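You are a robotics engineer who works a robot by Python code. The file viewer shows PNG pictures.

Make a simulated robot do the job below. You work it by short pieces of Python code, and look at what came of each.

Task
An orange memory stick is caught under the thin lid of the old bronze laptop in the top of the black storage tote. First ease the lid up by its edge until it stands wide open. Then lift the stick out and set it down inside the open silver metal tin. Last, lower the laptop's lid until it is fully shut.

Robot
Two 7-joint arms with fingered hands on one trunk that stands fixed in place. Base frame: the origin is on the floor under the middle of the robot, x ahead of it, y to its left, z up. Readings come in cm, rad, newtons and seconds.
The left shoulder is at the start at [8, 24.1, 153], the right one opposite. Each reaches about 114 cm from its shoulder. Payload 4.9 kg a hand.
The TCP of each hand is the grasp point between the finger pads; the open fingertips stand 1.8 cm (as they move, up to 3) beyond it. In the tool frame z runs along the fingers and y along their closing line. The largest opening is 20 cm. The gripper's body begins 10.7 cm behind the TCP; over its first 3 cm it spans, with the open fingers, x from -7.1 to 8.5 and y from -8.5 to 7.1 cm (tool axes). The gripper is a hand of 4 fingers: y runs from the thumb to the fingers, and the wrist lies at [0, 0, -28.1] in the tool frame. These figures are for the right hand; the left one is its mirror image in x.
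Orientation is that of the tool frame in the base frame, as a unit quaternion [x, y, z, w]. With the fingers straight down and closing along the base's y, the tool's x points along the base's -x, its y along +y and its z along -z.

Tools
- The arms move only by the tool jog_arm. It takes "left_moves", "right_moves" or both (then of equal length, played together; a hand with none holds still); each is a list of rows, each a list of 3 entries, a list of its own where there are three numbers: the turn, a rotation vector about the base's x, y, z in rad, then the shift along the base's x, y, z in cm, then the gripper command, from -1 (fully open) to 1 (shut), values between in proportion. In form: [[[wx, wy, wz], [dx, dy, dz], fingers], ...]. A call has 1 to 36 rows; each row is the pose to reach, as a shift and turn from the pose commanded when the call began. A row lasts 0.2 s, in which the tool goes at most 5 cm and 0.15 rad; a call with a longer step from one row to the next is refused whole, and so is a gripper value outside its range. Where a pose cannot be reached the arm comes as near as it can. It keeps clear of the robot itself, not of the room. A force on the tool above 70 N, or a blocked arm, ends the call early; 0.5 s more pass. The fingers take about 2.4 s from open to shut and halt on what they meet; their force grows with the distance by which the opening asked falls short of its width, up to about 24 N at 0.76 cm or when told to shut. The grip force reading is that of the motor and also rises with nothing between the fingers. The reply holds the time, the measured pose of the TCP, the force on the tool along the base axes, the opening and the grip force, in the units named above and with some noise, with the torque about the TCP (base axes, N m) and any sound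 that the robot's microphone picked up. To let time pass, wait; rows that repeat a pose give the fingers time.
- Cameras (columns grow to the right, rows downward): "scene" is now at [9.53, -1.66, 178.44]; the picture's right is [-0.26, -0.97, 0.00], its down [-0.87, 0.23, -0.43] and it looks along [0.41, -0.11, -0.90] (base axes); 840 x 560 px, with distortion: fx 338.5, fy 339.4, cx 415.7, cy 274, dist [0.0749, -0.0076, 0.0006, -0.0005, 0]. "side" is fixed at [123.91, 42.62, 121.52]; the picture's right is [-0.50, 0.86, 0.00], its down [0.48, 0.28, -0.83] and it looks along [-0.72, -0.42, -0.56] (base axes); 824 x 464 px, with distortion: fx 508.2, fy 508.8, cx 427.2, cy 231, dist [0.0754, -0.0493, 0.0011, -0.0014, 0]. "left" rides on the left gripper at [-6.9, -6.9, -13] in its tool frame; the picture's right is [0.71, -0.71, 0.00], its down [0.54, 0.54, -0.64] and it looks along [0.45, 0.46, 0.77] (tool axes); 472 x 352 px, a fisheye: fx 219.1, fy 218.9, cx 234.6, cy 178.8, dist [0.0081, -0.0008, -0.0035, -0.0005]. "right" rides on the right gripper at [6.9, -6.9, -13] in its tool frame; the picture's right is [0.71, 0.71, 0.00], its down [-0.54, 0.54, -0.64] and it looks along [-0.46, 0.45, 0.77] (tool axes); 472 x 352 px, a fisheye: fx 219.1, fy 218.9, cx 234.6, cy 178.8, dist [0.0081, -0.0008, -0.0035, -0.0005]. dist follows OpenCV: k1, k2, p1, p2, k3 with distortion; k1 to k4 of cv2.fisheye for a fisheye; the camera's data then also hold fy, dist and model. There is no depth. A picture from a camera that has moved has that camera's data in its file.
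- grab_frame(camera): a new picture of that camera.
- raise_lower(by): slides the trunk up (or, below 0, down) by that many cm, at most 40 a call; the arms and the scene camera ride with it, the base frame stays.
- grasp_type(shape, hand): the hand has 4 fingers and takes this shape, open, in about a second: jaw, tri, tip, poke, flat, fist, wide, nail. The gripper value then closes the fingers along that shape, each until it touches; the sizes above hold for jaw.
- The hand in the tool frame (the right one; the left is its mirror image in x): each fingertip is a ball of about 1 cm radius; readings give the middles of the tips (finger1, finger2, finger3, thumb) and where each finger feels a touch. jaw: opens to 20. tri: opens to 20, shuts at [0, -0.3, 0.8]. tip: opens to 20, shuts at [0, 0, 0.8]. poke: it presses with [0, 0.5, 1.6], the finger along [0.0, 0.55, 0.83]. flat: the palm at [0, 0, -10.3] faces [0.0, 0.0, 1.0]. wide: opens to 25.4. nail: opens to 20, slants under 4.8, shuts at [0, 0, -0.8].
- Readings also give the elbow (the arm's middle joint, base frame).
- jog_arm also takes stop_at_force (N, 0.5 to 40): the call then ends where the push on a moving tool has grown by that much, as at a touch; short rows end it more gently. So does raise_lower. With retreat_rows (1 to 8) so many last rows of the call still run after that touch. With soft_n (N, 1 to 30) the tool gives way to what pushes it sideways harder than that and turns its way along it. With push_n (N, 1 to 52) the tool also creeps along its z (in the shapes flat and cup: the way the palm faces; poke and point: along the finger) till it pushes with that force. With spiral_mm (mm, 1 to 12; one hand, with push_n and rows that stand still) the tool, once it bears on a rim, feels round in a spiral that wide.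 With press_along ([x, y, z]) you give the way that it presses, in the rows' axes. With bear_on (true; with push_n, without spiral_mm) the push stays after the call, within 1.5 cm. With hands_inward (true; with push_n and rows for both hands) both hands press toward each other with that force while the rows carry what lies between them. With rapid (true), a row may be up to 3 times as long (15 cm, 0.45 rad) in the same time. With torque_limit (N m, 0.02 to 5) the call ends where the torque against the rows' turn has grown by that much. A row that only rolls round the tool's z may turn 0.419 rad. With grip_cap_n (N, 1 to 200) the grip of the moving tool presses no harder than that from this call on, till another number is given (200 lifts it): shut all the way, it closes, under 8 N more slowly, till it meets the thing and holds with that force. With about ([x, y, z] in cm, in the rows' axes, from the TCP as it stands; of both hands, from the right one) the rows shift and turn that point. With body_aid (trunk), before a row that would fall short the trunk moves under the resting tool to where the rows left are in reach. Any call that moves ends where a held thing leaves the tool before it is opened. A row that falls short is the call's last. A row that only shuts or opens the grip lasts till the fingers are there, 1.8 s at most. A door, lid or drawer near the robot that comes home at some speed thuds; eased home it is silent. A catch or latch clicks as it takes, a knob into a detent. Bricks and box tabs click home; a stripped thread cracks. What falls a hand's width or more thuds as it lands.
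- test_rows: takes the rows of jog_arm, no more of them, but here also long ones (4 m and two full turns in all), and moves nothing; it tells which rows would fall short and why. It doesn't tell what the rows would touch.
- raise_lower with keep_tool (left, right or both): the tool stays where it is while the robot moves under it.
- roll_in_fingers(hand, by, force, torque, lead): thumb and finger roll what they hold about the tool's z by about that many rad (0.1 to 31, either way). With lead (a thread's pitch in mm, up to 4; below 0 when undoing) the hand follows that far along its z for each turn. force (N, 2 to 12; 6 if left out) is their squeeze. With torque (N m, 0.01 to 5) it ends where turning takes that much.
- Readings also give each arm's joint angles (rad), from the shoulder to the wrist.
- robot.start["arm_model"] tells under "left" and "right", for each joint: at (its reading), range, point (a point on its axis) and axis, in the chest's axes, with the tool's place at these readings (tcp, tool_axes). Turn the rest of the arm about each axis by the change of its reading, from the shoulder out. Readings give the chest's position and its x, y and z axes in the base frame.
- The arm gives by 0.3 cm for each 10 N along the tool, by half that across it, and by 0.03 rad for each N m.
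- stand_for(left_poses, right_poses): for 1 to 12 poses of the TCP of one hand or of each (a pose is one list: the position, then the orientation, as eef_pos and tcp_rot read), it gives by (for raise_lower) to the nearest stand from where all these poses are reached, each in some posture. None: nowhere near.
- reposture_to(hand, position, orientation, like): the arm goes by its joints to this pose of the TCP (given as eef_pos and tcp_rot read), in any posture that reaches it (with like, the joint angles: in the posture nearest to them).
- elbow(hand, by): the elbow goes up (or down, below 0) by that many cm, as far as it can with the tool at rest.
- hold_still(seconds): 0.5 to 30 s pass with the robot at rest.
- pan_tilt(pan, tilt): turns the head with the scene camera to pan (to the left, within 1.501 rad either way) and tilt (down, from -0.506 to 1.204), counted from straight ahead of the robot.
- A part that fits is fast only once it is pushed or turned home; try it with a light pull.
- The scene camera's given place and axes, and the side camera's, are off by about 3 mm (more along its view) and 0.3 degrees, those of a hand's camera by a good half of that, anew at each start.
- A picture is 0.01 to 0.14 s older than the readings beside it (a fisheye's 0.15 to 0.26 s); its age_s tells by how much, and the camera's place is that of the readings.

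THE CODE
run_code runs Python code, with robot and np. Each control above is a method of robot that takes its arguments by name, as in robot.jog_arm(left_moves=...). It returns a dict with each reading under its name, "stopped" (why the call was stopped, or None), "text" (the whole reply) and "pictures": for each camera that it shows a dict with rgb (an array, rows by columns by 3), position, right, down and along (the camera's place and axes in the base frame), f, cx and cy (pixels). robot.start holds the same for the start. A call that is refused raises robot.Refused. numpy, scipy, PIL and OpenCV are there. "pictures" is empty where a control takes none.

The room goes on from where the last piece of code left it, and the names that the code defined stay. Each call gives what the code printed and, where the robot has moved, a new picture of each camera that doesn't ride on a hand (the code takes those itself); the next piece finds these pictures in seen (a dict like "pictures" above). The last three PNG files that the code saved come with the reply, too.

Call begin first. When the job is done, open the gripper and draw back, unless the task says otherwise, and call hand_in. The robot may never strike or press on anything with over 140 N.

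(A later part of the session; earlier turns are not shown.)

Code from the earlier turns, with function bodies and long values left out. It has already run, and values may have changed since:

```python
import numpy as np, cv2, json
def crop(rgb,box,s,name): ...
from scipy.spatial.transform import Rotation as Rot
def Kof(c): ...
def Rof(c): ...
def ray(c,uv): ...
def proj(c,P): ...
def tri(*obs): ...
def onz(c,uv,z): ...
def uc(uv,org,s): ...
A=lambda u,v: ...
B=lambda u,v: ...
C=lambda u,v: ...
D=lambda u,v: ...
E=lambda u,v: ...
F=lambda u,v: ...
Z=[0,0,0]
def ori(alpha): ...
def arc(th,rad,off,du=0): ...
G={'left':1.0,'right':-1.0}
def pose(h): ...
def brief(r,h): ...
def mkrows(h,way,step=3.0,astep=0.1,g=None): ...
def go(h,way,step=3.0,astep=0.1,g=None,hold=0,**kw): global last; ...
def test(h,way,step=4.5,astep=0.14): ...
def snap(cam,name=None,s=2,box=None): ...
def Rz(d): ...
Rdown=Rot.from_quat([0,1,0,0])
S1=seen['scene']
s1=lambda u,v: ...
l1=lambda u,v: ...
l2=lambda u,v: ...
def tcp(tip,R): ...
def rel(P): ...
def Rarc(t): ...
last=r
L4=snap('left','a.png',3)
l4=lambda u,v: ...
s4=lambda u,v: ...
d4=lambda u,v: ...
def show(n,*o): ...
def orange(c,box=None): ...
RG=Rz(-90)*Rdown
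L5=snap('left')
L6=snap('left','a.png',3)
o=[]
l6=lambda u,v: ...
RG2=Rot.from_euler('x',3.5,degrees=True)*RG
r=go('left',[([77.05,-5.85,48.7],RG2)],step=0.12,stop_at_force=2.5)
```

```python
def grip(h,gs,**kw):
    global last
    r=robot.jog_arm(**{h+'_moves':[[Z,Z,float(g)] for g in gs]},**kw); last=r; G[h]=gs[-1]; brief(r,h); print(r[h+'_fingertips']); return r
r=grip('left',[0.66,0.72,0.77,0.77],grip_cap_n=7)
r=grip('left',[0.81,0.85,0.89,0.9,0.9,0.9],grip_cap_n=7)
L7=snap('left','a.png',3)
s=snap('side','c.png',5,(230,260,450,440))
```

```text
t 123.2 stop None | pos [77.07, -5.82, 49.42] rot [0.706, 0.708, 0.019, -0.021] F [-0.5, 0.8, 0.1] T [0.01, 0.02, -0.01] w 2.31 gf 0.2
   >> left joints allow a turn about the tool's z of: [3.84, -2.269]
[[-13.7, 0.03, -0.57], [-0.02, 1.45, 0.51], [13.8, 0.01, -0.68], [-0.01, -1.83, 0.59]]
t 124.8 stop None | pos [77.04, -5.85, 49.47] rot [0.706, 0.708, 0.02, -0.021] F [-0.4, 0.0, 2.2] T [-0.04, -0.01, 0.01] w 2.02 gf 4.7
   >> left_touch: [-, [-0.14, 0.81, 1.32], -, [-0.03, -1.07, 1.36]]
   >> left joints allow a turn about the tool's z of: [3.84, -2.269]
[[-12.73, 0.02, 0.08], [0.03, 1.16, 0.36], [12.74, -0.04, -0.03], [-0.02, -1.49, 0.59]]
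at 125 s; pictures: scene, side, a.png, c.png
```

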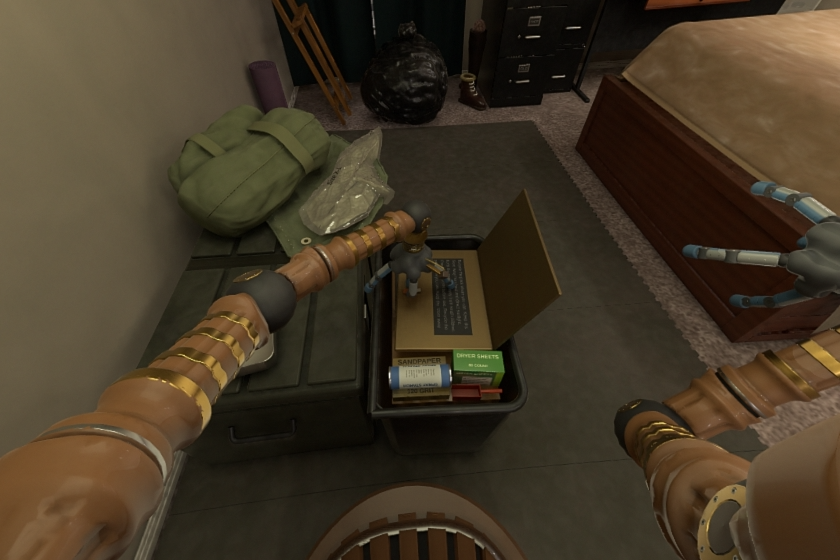

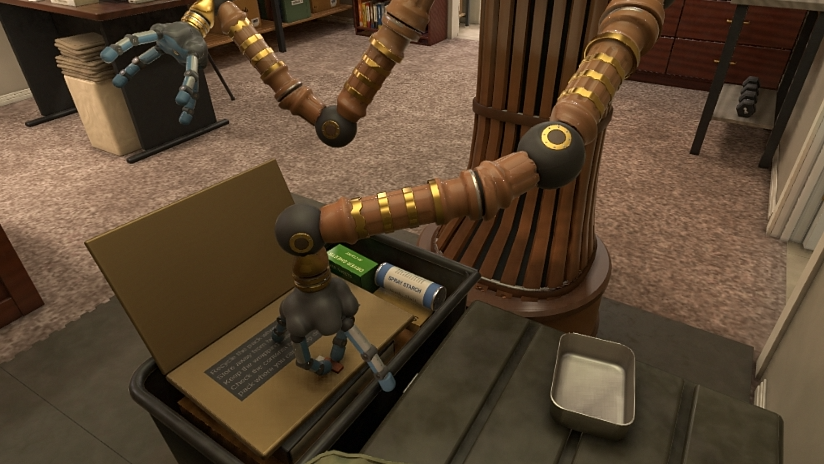

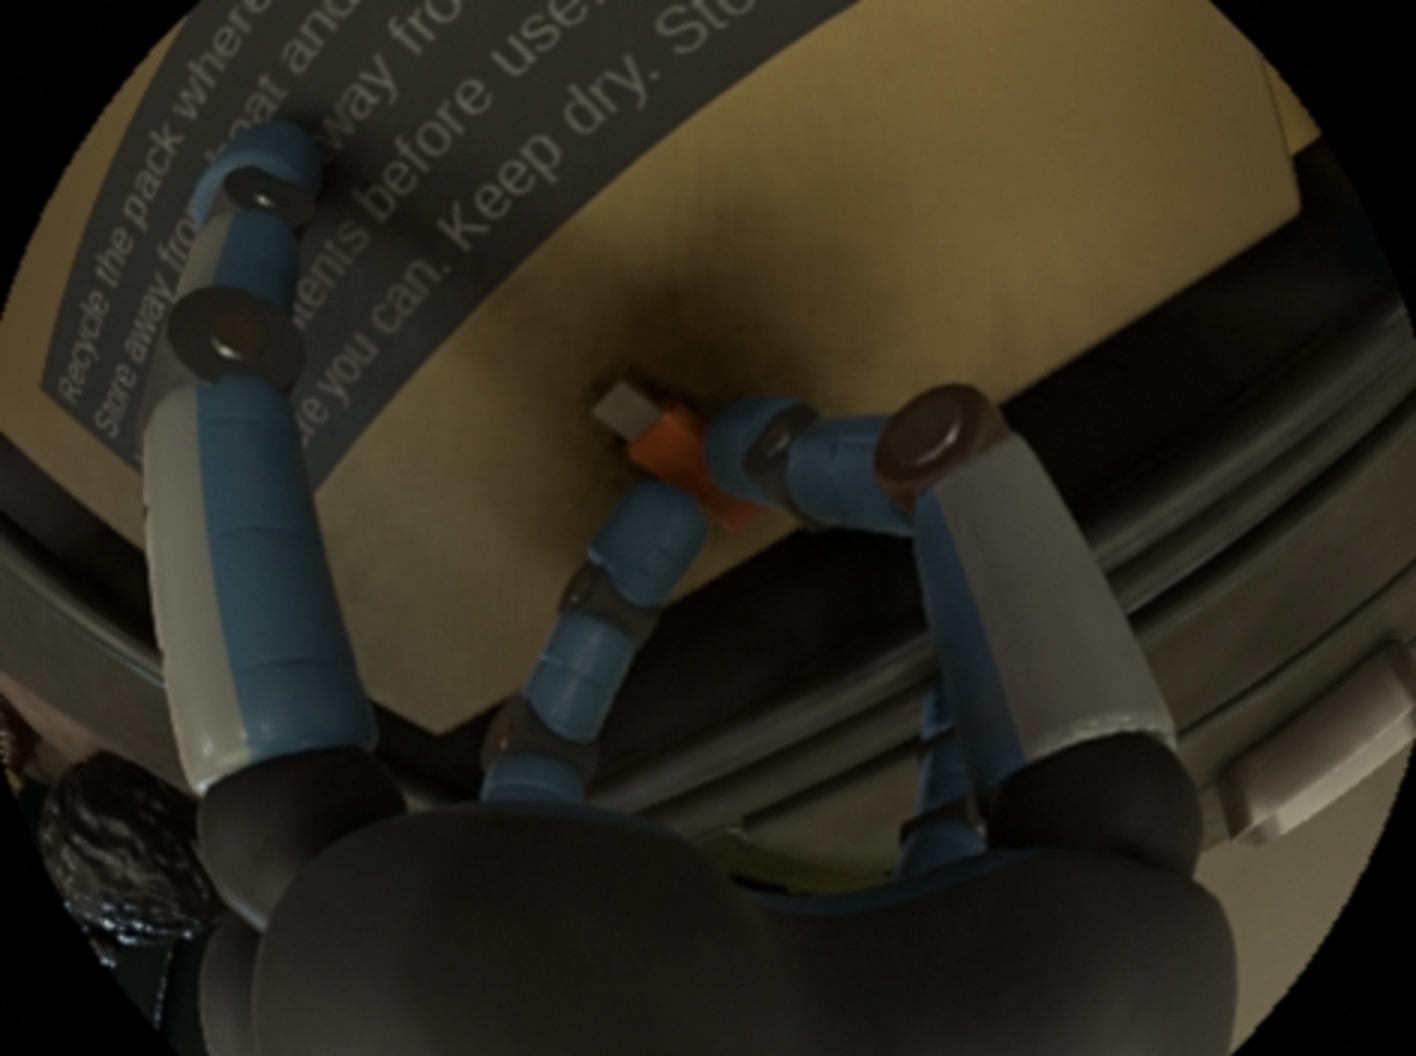

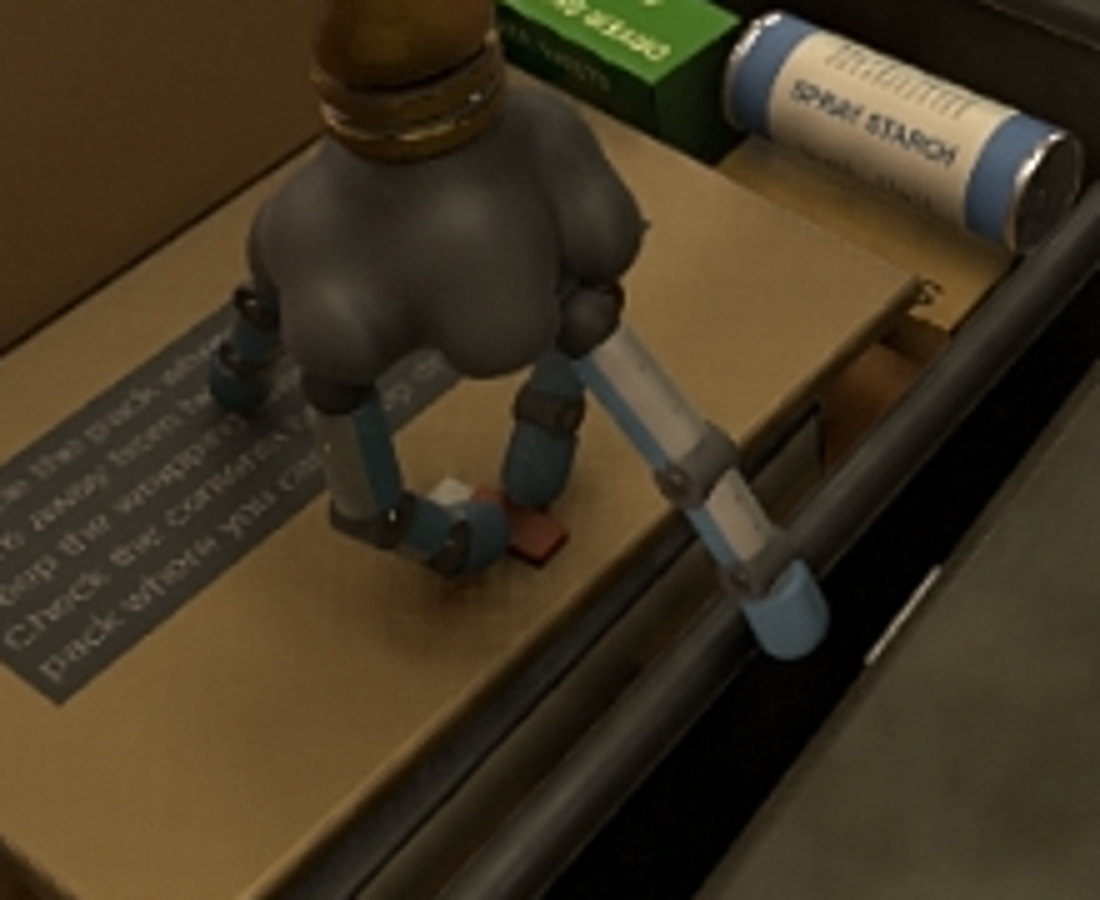

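```python
r=grip('left',[0.8,0.72,0.65,0.6,0.6])
r=go('left',[([77.05,-5.85,52.0],RG2)],step=0.7,hold=1)
print('cap 7')
for gs in ([0.66,0.72,0.77,0.77],[0.81,0.85,0.85]):
    r=robot.jog_arm(left_moves=[[Z,Z,g] for g in gs],grip_cap_n=7); print(gs[-1],r['left_grip_width'],r['left_gripper_force'],r['left_fingertips'])
r=robot.jog_arm(left_moves=[[Z,Z,0.6]]*3,grip_cap_n=200)
print('no cap',r['left_fingertips'])
for gs in ([0.66,0.72,0.77,0.77],[0.81,0.85,0.85],[0.9,0.9]):
    r=robot.jog_arm(left_moves=[[Z,Z,g] for g in gs]); print(gs[-1],r['left_grip_width'],r['left_gripper_force'],r['left_fingertips'])
r=grip('left',[0.65]*3)
L7=snap('left','a.png',3)
```

```text
t 126.5 stop None | pos [77.1, -5.91, 49.35] rot [0.706, 0.708, 0.019, -0.021] F [-0.2, -0.1, 0.4] T [0.0, 0.0, -0.03] w 4.1 gf 0.1
   >> left joints allow a turn about the tool's z of: [3.84, -2.269]
[[-14.65, 0.06, -1.36], [-0.03, 2.9, 0.87], [14.66, 0.02, -1.3], [0.01, -2.97, 0.79]]
t 128.1 stop None | pos [76.99, -5.99, 52.1] rot [0.709, 0.704, 0.025, -0.023] F [-0.2, -0.2, 0.1] T [0.05, 0.05, -0.02] w 4.07 gf 0.1
   >> left joints allow a turn about the tool's z of: [3.84, -2.269]
cap 7
0.77 2.22 0.0 [[-14.65, 0.06, -1.36], [0.04, 2.14, 0.8], [14.42, -0.09, -1.23], [0.02, -2.19, 0.79]]
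0.85 1.53 0.2 [[-14.65, 0.06, -1.36], [0.06, 1.54, 0.68], [14.63, -0.02, -1.33], [0.1, -1.61, 0.8]]
no cap [[-14.52, -0.02, -1.17], [-0.14, 3.03, 0.8], [14.63, -0.02, -1.33], [0.05, -2.98, 0.85]]
0.77 2.41 0.0 [[-14.61, 0.02, -1.32], [-0.02, 2.04, 0.77], [14.11, -0.02, -1.08], [0.0, -2.19, 0.77]]
0.85 1.51 0.0 [[-14.26, 0.0, -0.98], [0.05, 0.88, 0.47], [14.31, 0.0, -1.1], [-0.01, -1.22, 0.38]]
0.9 1.07 0.1 [[-13.32, -0.02, -0.17], [-0.01, 0.78, 0.37], [13.61, 0.0, -0.51], [-0.01, -1.12, 0.57]]
t 140.9 stop None | pos [77.03, -5.99, 52.1] rot [0.709, 0.704, 0.025, -0.023] F [-0.5, -0.1, 0.0] T [0.0, -0.03, 0.05] w 3.42 gf 0.0
   >> left joints allow a turn about the tool's z of: [3.84, -2.269]
[[-14.57, 0.02, -1.28], [0.04, 2.72, 0.82], [14.64, 0.08, -1.43], [-0.03, -2.73, 0.8]]
at 141 s; pictures: scene, side, a.png
```

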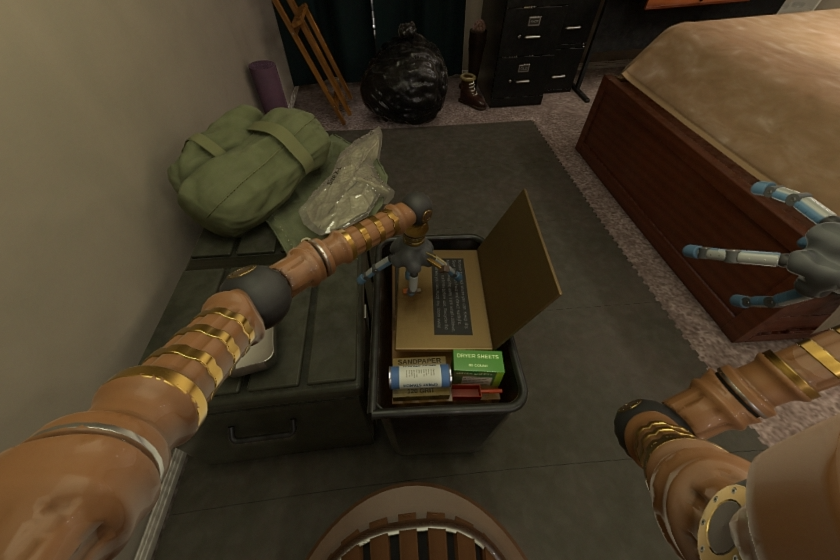

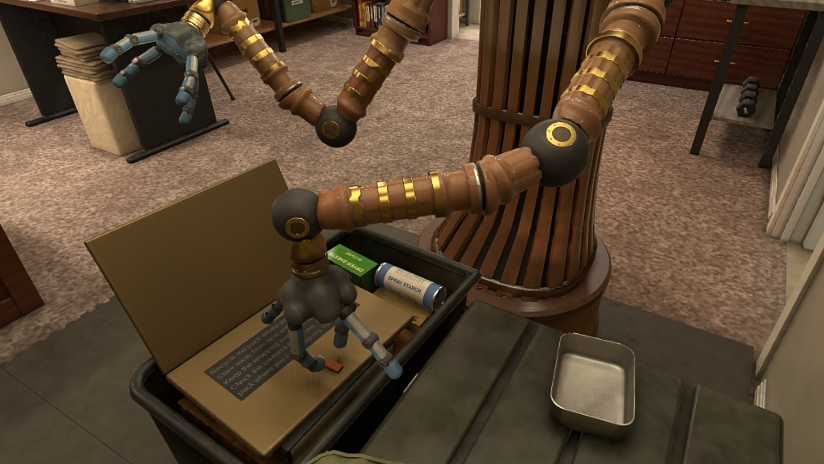

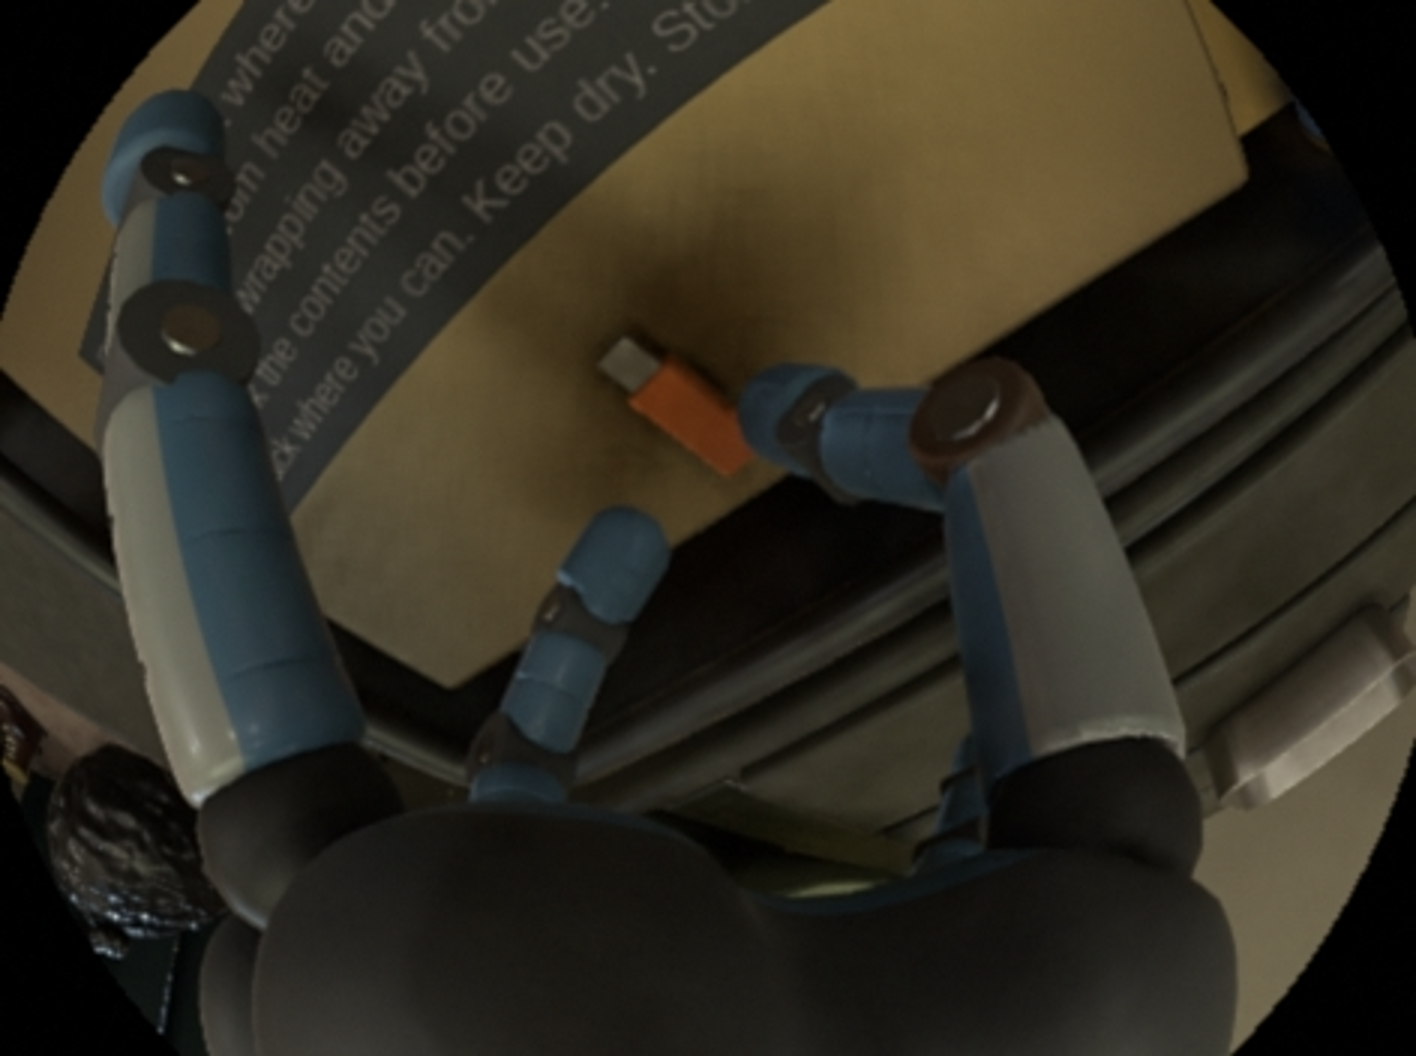

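```python
r=go('left',[([76.95,-5.8,50.1],RG2)],step=0.5,hold=1)
r=go('left',[([76.95,-5.8,48.9],RG2)],step=0.1,stop_at_force=2.0)
r=robot.jog_arm(left_moves=[[Z,[0,0,0.1],0.65]]*2); last=r; brief(r,'left')
r=grip('left',[0.70,0.75,0.79,0.79],grip_cap_n=6)
```

```text
t 142.4 stop None | pos [76.9, -5.72, 50.17] rot [0.705, 0.708, 0.02, -0.021] F [-0.4, -0.4, -0.7] T [-0.02, 0.02, 0.05] w 3.42 gf 0.0
   >> left joints allow a turn about the tool's z of: [3.84, -2.269]
t 144.6 stop stopped in row 8 (left hand): the force on the tool changed by as much as was asked; the commanded pose now lies on the row's line, as far along as the tool got | pos [77.0, -5.59, 49.6] rot [0.705, 0.708, 0.02, -0.021] F [-0.3, 0.1, 0.3] T [0.01, 0.02, 0.02] w 3.52 gf 0.0
   >> left joints allow a turn about the tool's z of: [3.84, -2.269]
   >> stopped in row 8 (left hand): the force on the tool changed by as much as was asked; the commanded pose now lies on the row's line, as far along as the tool got
t 145.1 stop None | pos [76.88, -5.73, 49.62] rot [0.705, 0.708, 0.02, -0.021] F [-0.6, 0.4, 0.1] T [0.03, -0.01, 0.0] w 3.52 gf 0.1
   >> left joints allow a turn about the tool's z of: [3.84, -2.269]
t 148.4 stop None | pos [76.87, -5.72, 49.61] rot [0.705, 0.708, 0.02, -0.021] F [0.1, 0.4, 0.0] T [0.02, 0.01, 0.0] w 2.27 gf 0.1
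   >> left joints allow a turn about the tool's z of: [3.84, -2.269]
[[-14.05, 0.05, -0.88], [0.01, 1.5, 0.54], [14.11, -0.07, -0.93], [-0.03, -1.76, 0.62]]
at 148 s; pictures: scene, side
```

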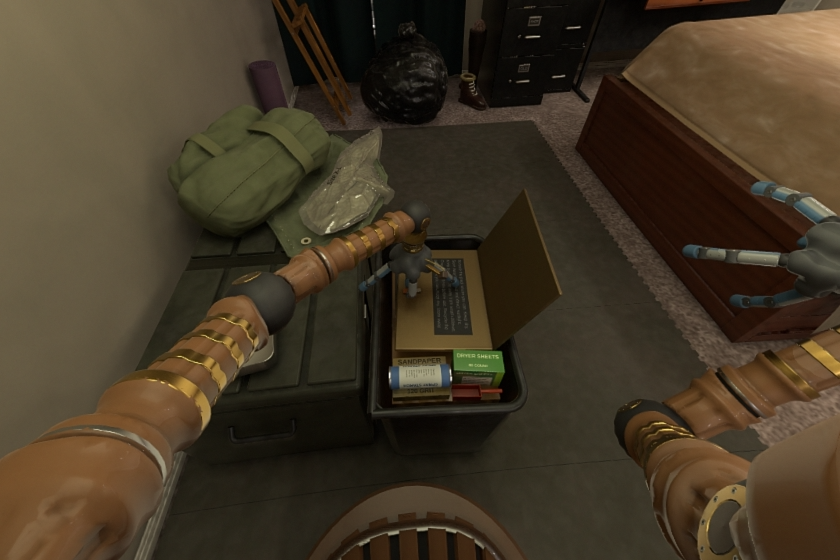

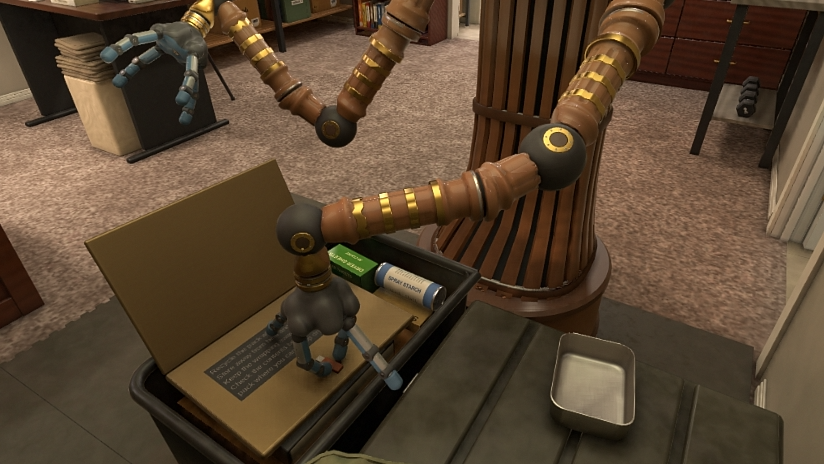

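```python
r=grip('left',[0.62]*3)
r=robot.jog_arm(left_moves=[[Z,Z,0.62]]*6,push_n=3); last=r; brief(r,'left'); print(r['left_fingertips'])
r=robot.jog_arm(left_moves=[[Z,Z,1.0]]*4,push_n=3,grip_cap_n=6); last=r; G['left']=1.0; brief(r,'left'); print(r['left_fingertips'])
L7=snap('left','a.png',6,(160,90,320,210))
s=snap('side','c.png',8,(280,320,400,410))
```

```text
t 149.6 stop None | pos [76.88, -5.72, 49.61] rot [0.705, 0.708, 0.02, -0.021] F [0.2, 0.8, -0.2] T [0.02, -0.02, -0.01] w 3.94 gf 0.0
   >> left joints allow a turn about the tool's z of: [3.84, -2.269]
[[-14.62, -0.04, -1.35], [-0.03, 2.88, 0.81], [14.56, -0.01, -1.24], [0.01, -2.92, 0.83]]
t 151.0 stop None | pos [76.94, -5.71, 49.32] rot [0.705, 0.708, 0.02, -0.022] F [-1.0, 0.2, 4.2] T [-0.03, 0.12, 0.01] w 3.8 gf 0.1
   >> left_touch: [-, -, -, [-0.62, -3.03, 1.89]]
   >> left joints allow a turn about the tool's z of: [3.84, -2.269]
[[-14.62, -0.04, -1.35], [-0.03, 2.88, 0.81], [14.56, -0.01, -1.24], [0.0, -2.87, 0.77]]
t 152.5 stop None | pos [76.98, -5.71, 49.3] rot [0.705, 0.708, 0.02, -0.021] F [-0.1, 0.3, 2.4] T [0.0, 0.01, -0.02] w 1.45 gf 5.1
   >> left_touch: [-, [-0.02, 0.92, 1.15], -, [-0.06, -0.88, 1.19]]
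   >> left joints allow a turn about the tool's z of: [3.84, -2.269]
[[-14.03, -0.03, -0.82], [0.02, 1.74, 0.78], [13.99, 0.01, -0.83], [0.03, -1.34, 0.78]]
at 153 s; pictures: scene, side, a.png, c.png
```

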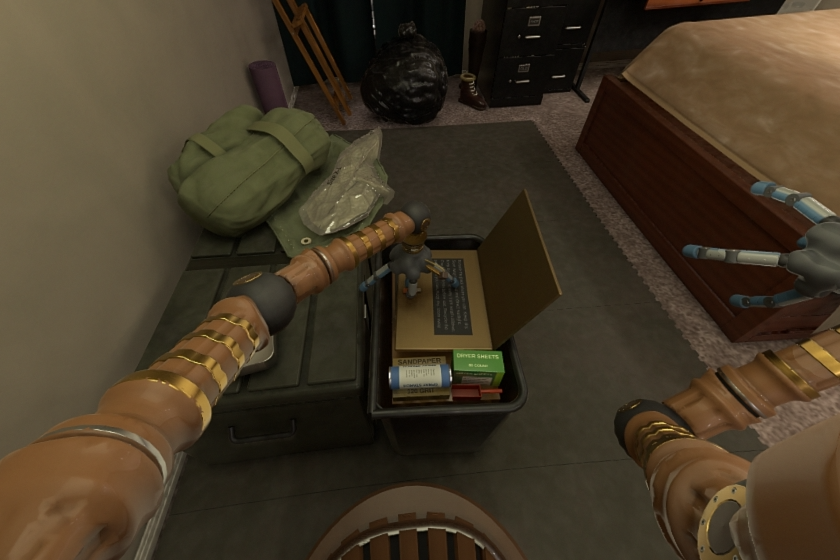

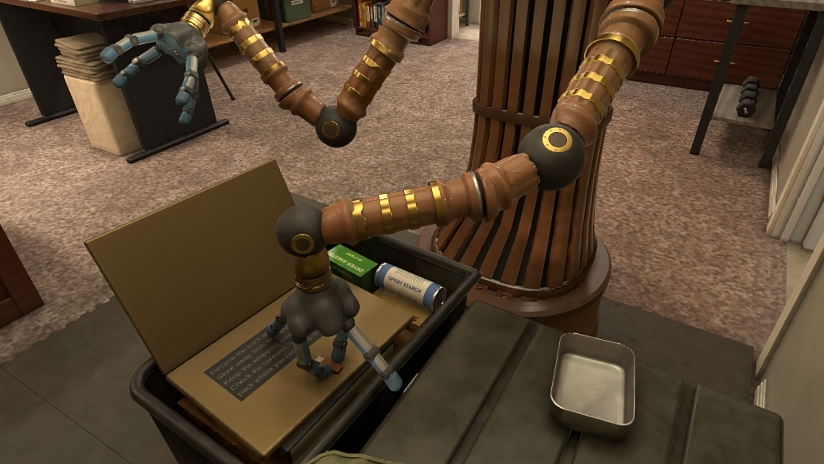

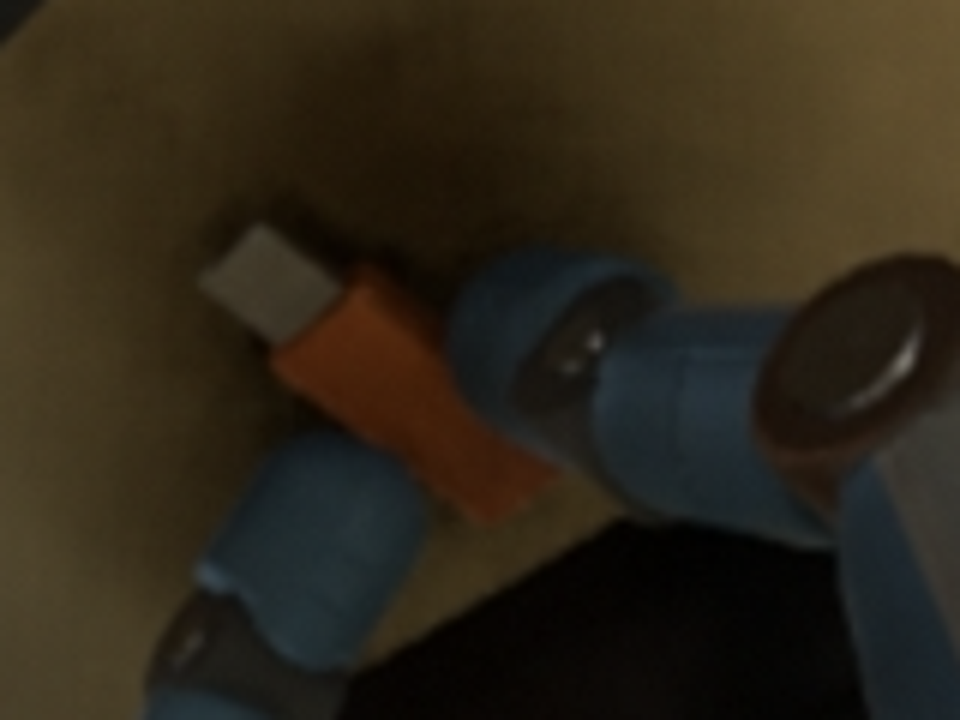

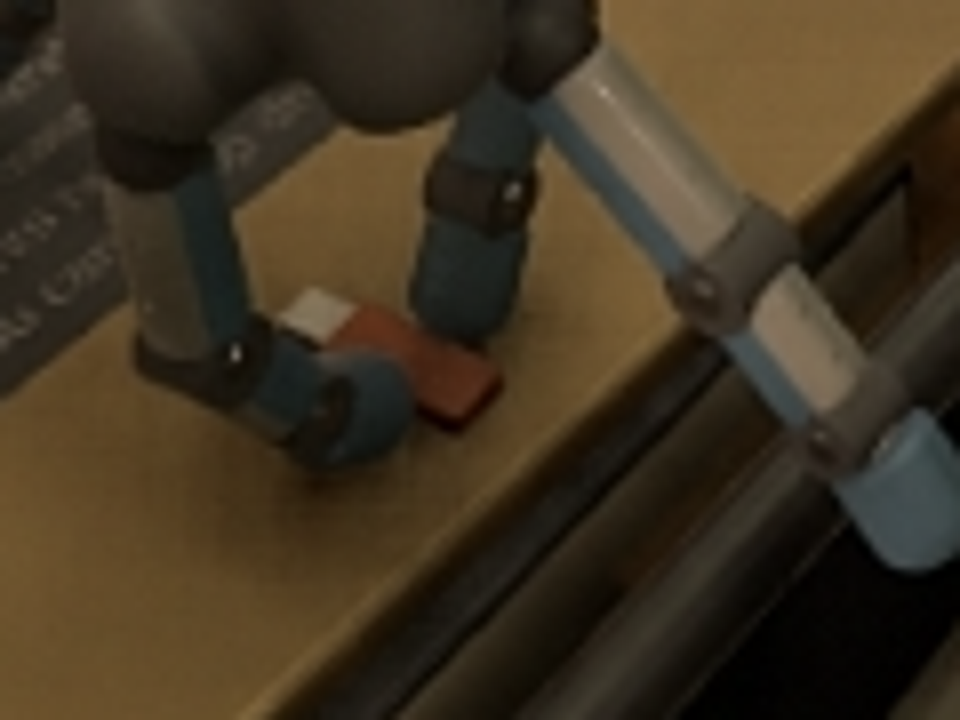

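```python
r=robot.jog_arm(left_moves=[[Z,[0,0,z],1.0] for z in [0.15,0.3,0.5,0.75,1.0,1.2,1.2,1.2]]); last=r; brief(r,'left'); print(r['left_fingertips'])
r=robot.hold_still(seconds=1.5); last=r; brief(r,'left'); print(r['left_fingertips'])
L7=snap('left','a.png',6,(160,90,320,210))
s=snap('side','c.png',8,(280,320,400,410))
```

```text
t 154.0 stop stopped in row 6 (left hand): the held thing left the tool; the commanded pose is now the measured one | pos [76.97, -5.62, 50.11] rot [0.705, 0.708, 0.02, -0.021] F [-1.1, -0.1, 4.9] T [-0.05, 0.1, 0.0] w 0.11 gf 0.1
   >> left_touch: [-, -, -, [-0.54, -0.87, 1.8]]
   >> left joints allow a turn about the tool's z of: [3.84, -2.269]
   >> stopped in row 6 (left hand): the held thing left the tool; the commanded pose is now the measured one
[[-14.38, 0.08, -1.23], [0.04, 1.16, 0.79], [14.5, -0.07, -1.17], [0.04, -0.62, 0.68]]
t 155.5 stop None | pos [76.97, -5.61, 50.13] rot [0.705, 0.708, 0.02, -0.021] F [-0.2, 0.4, 3.9] T [-0.02, 0.05, -0.01] w 0.03 gf 5.6
[[-11.93, -0.05, 0.39], [0.07, 0.99, 0.85], [13.03, -0.05, -0.03], [0.01, -0.54, 0.77]]
at 156 s; pictures: scene, side, a.png, c.png
```

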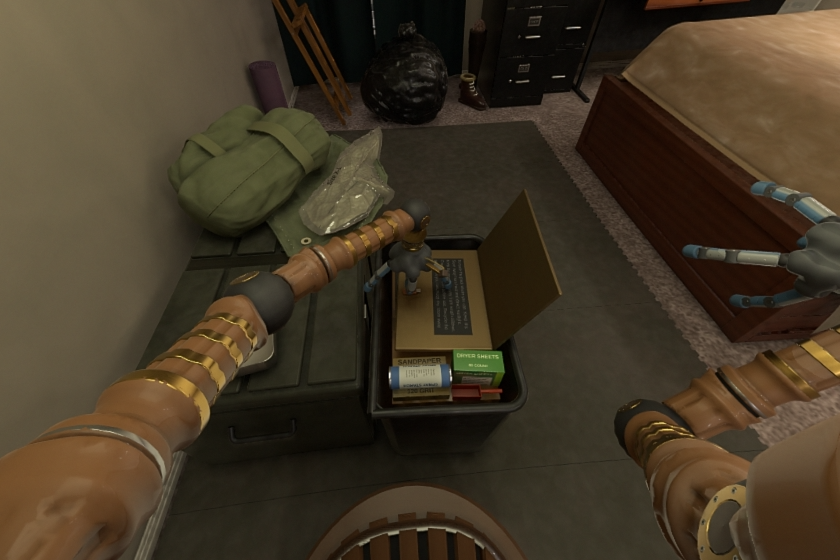

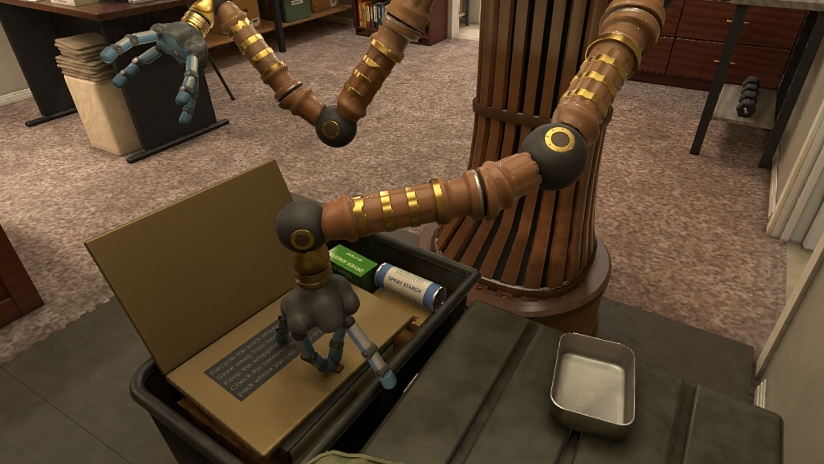

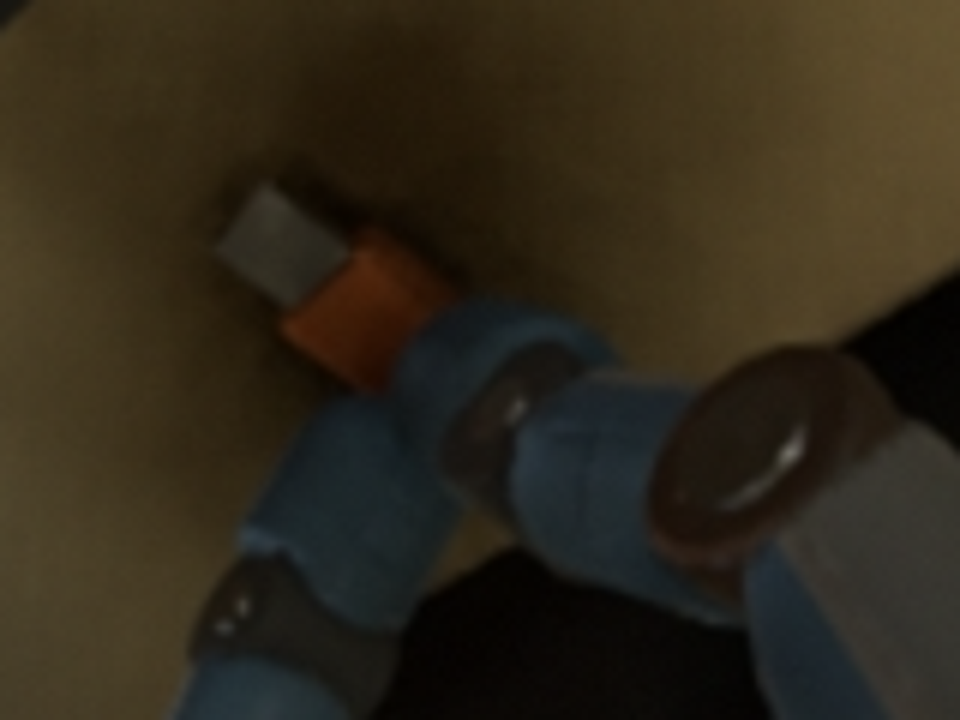

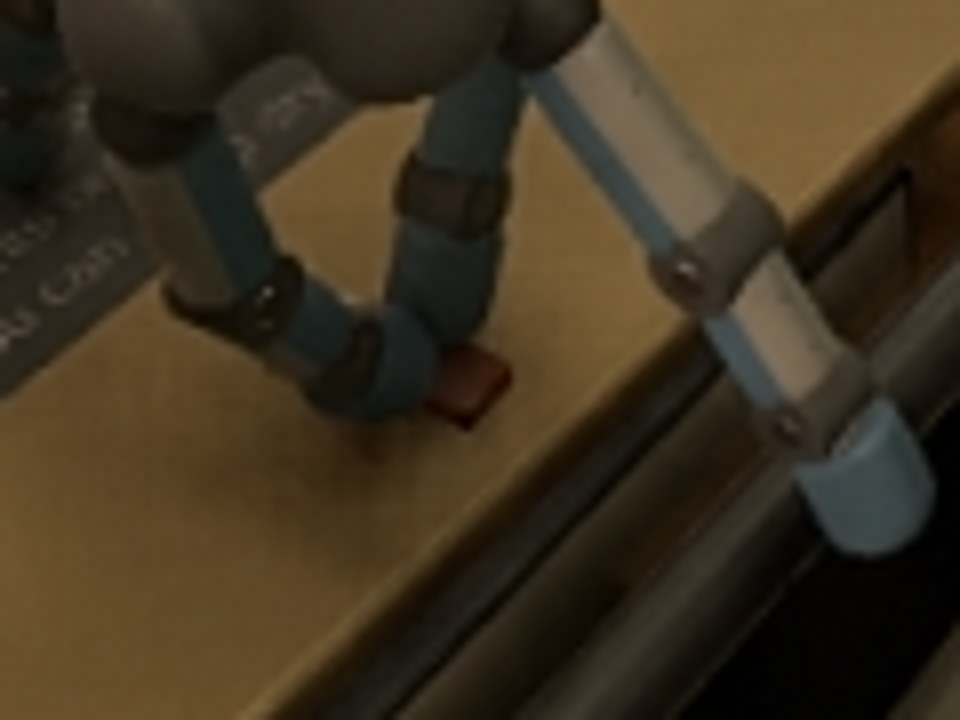

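```python
r=robot.jog_arm(left_moves=[[Z,[0,0,z],1.0] for z in [0.3,0.8,1.5]]); last=r
r=go('left',[([76.5,-5.8,60],RG)],step=1.5,g=0.5)
L8=snap('left','a.png',6,(160,60,320,180))
r=robot.grasp_type(shape='nail',hand='left'); last=r
r=grip('left',[0.72]*3)
s9=snap('side','b.png',6,(250,230,430,400))
L9=snap('left','c.png',3)
S9=snap('scene')
```

```text
t 158.6 stop None | pos [76.48, -5.82, 60.14] rot [0.707, 0.708, -0.001, 0.0] F [0.1, 0.2, 0.6] T [0.0, -0.03, 0.01] w 4.85 gf 0.1
   >> left joints allow a turn about the tool's z of: [4.014, -2.793]
t 163.2 stop None | pos [76.46, -5.82, 60.13] rot [0.707, 0.707, -0.001, -0.001] F [-0.5, -1.0, -0.7] T [-0.05, -0.02, 0.01] w 2.75 gf 0.0
   >> left joints allow a turn about the tool's z of: [4.014, -2.793]
[[-14.6, -0.1, -1.29], [-0.06, 2.3, -0.74], [14.54, 0.01, -1.24], [0.03, -2.43, -0.83]]
at 163 s; pictures: scene, side, a.png, b.png, c.png
```

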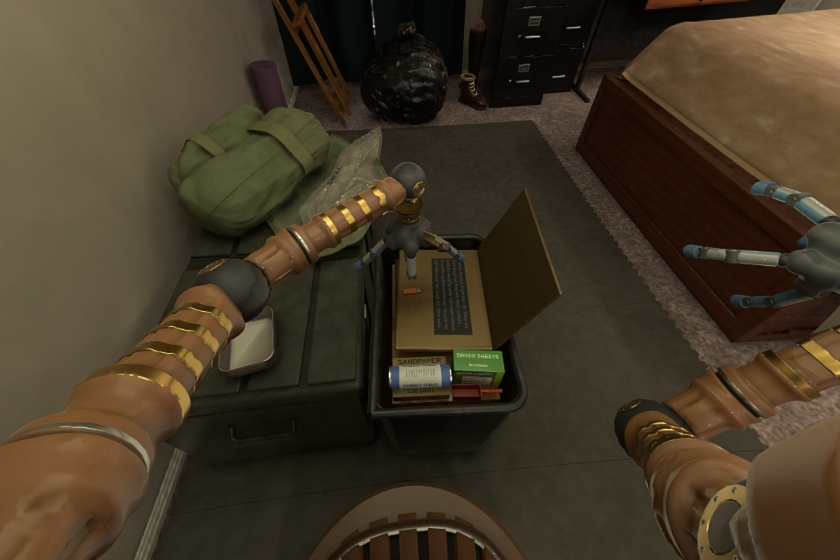

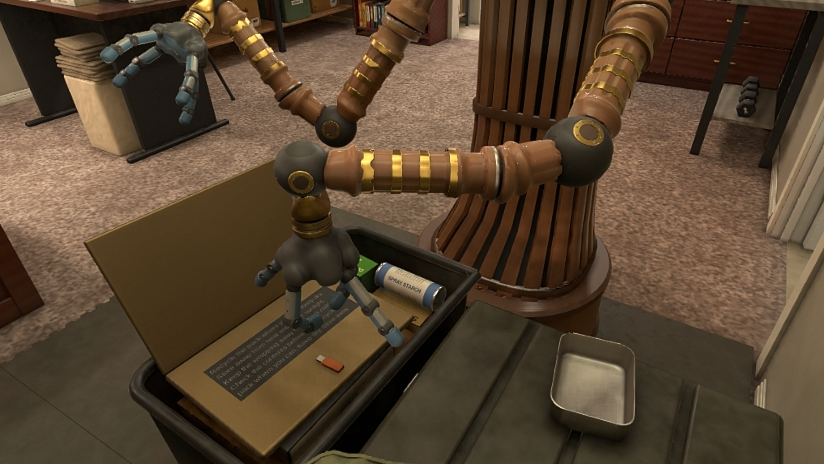

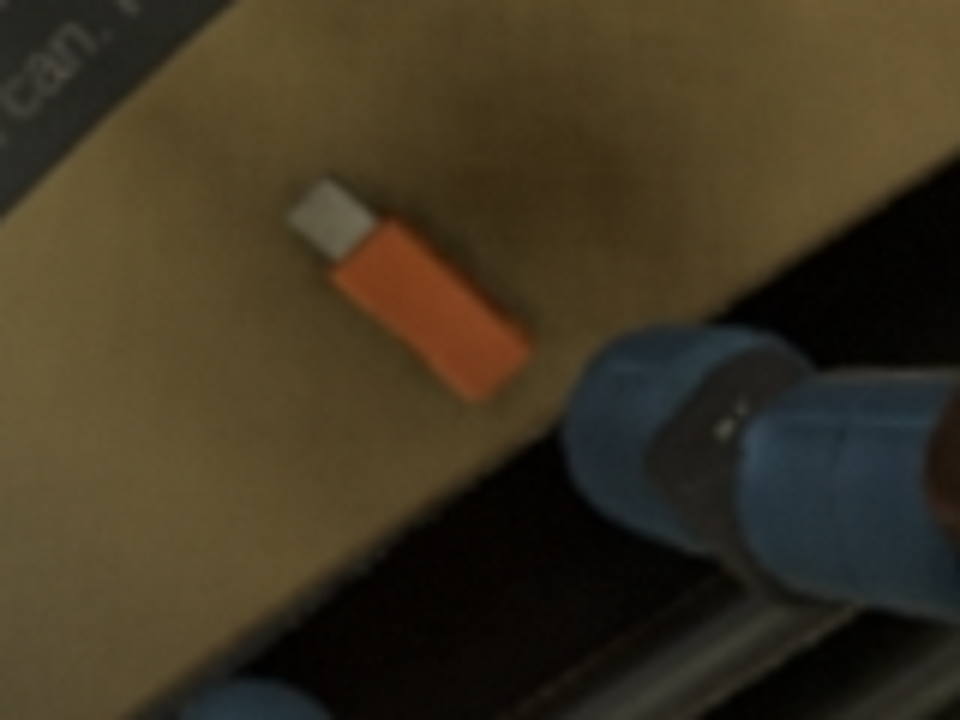

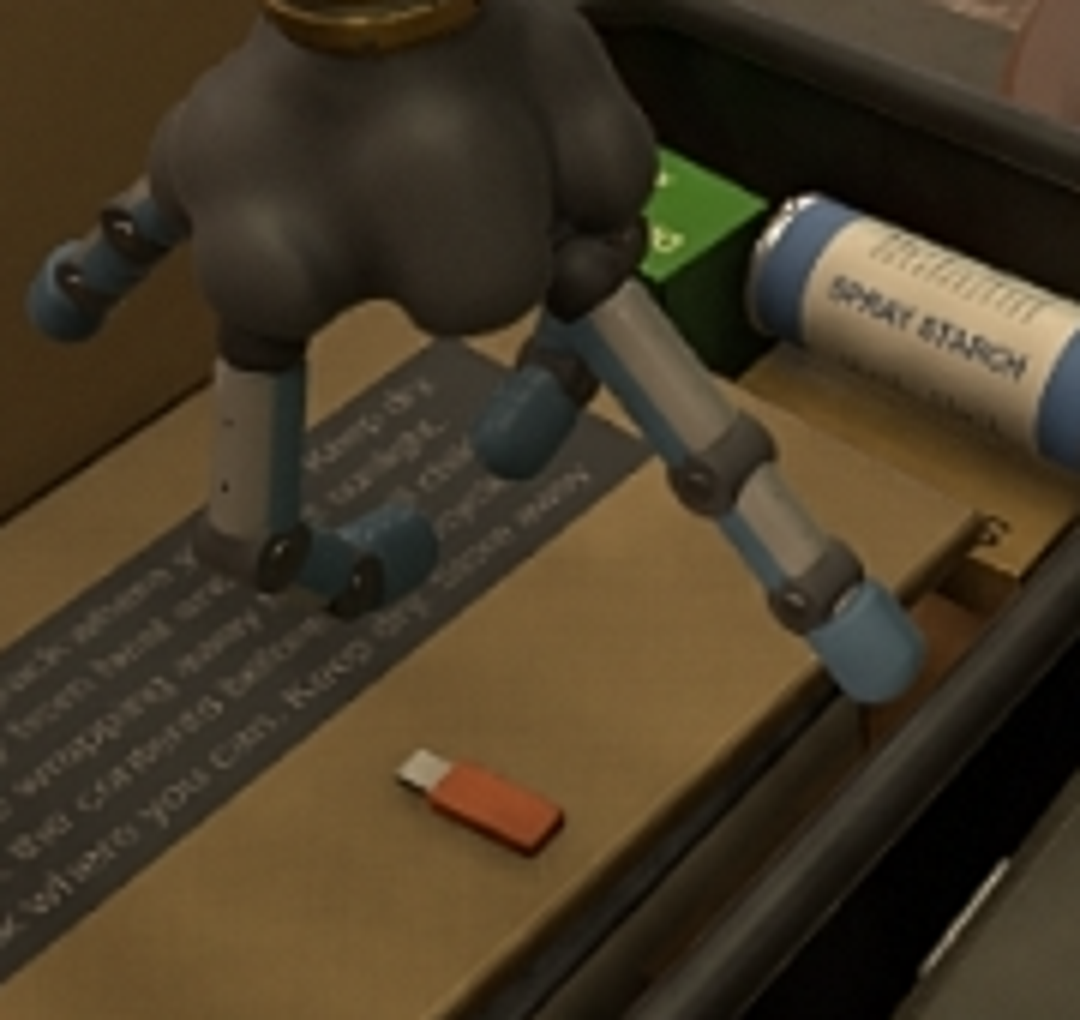

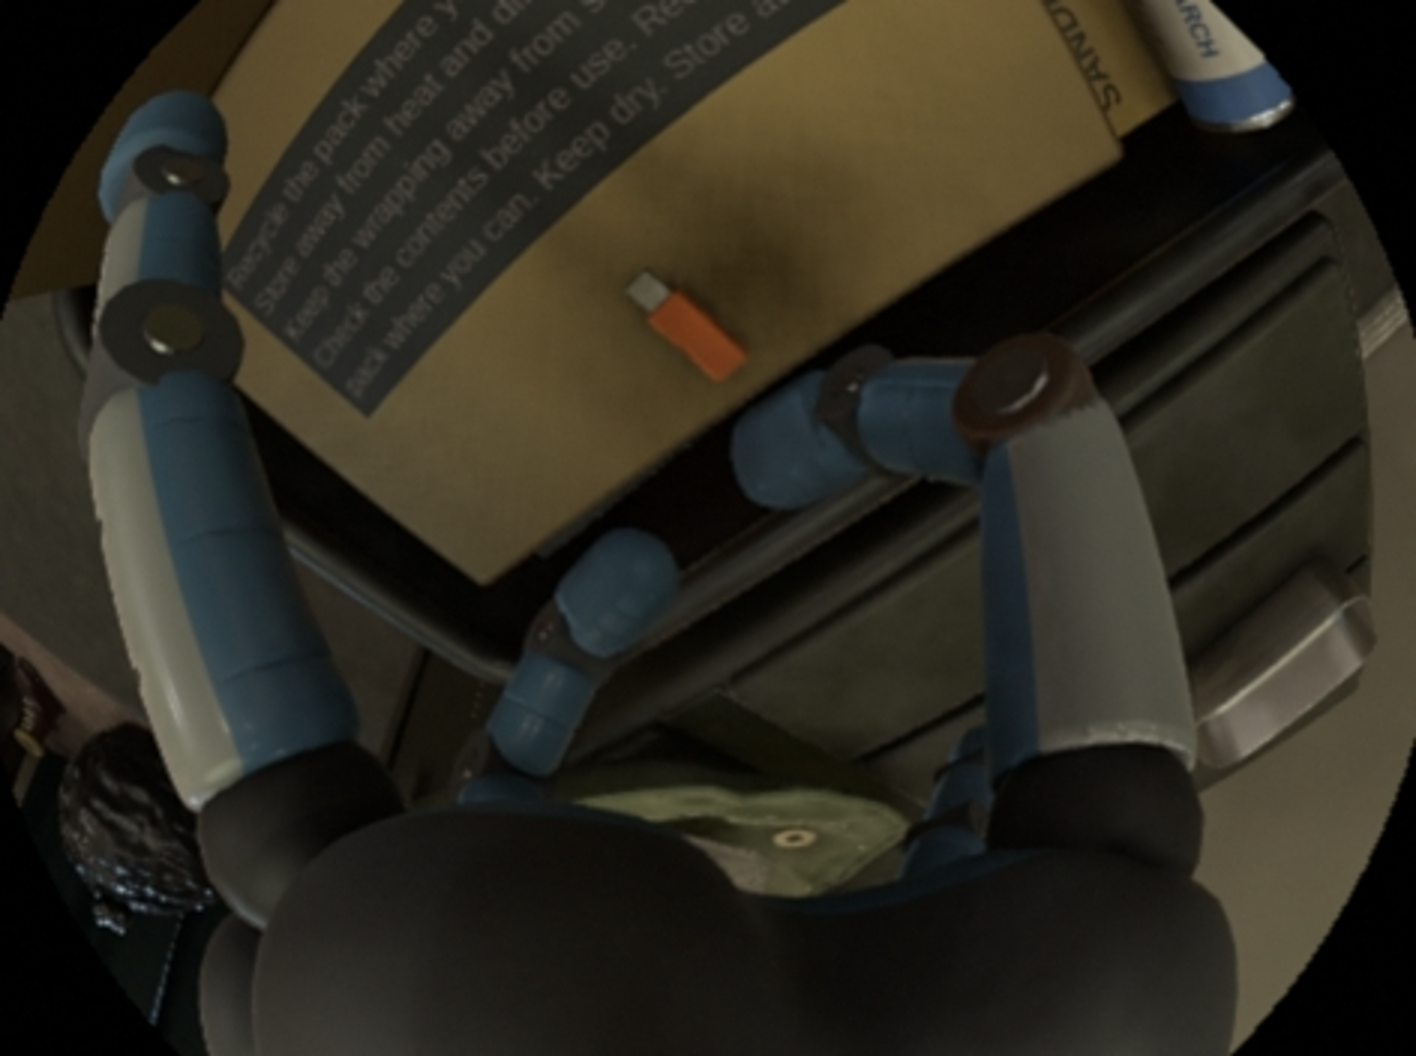

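```python
p,R=pose('left')
def intool(c,uv,xp):
    o,d=ray(c,uv); o=R.inv().apply(o-p); d=R.inv().apply(d); return o+d*(xp-o[0])/d[0]
l9=lambda u,v:(L9,uc((u,v),(0,0),3))
for q in [(1018,392),(850,385),(1090,390),(1040,335)]: print(q,intool(*l9(*q),-1.1))
d9=lambda u,v:(s9,uc((u,v),(250,230),6))
for q in [(283,555),(360,585)]: print('side',q,intool(*d9(*q),1.1))
l8=lambda u,v:(L8,uc((u,v),(160,60),6))
for q in [(325,176),(286,217),(390,225),(333,272),(533,350),(478,403)]: print(onz(*l8(*q),48.15))
crop(seen['scene']['rgb'],(200,290,300,390),9,'a.png')
crop(S1['rgb'],(200,290,300,390),9,'b.png')
```

```text
(1018, 392) [-1.1   -7.287 -4.719]
(850, 385) [-1.1   -4.848 -1.336]
(1090, 390) [-1.1   -8.105 -5.639]
(1040, 335) [-1.1   -8.149 -3.882]
side (283, 555) [ 1.1    6.954 -4.47 ]
side (360, 585) [ 1.1    4.563 -1.319]
[76.462 -9.485 48.15 ]
[77.607 -9.463 48.15 ]
[76.329 -7.887 48.15 ]
[77.832 -8.008 48.15 ]
[76.223 -3.96  48.15 ]
[77.873 -3.875 48.15 ]
at 163 s; pictures: a.png, b.png
```

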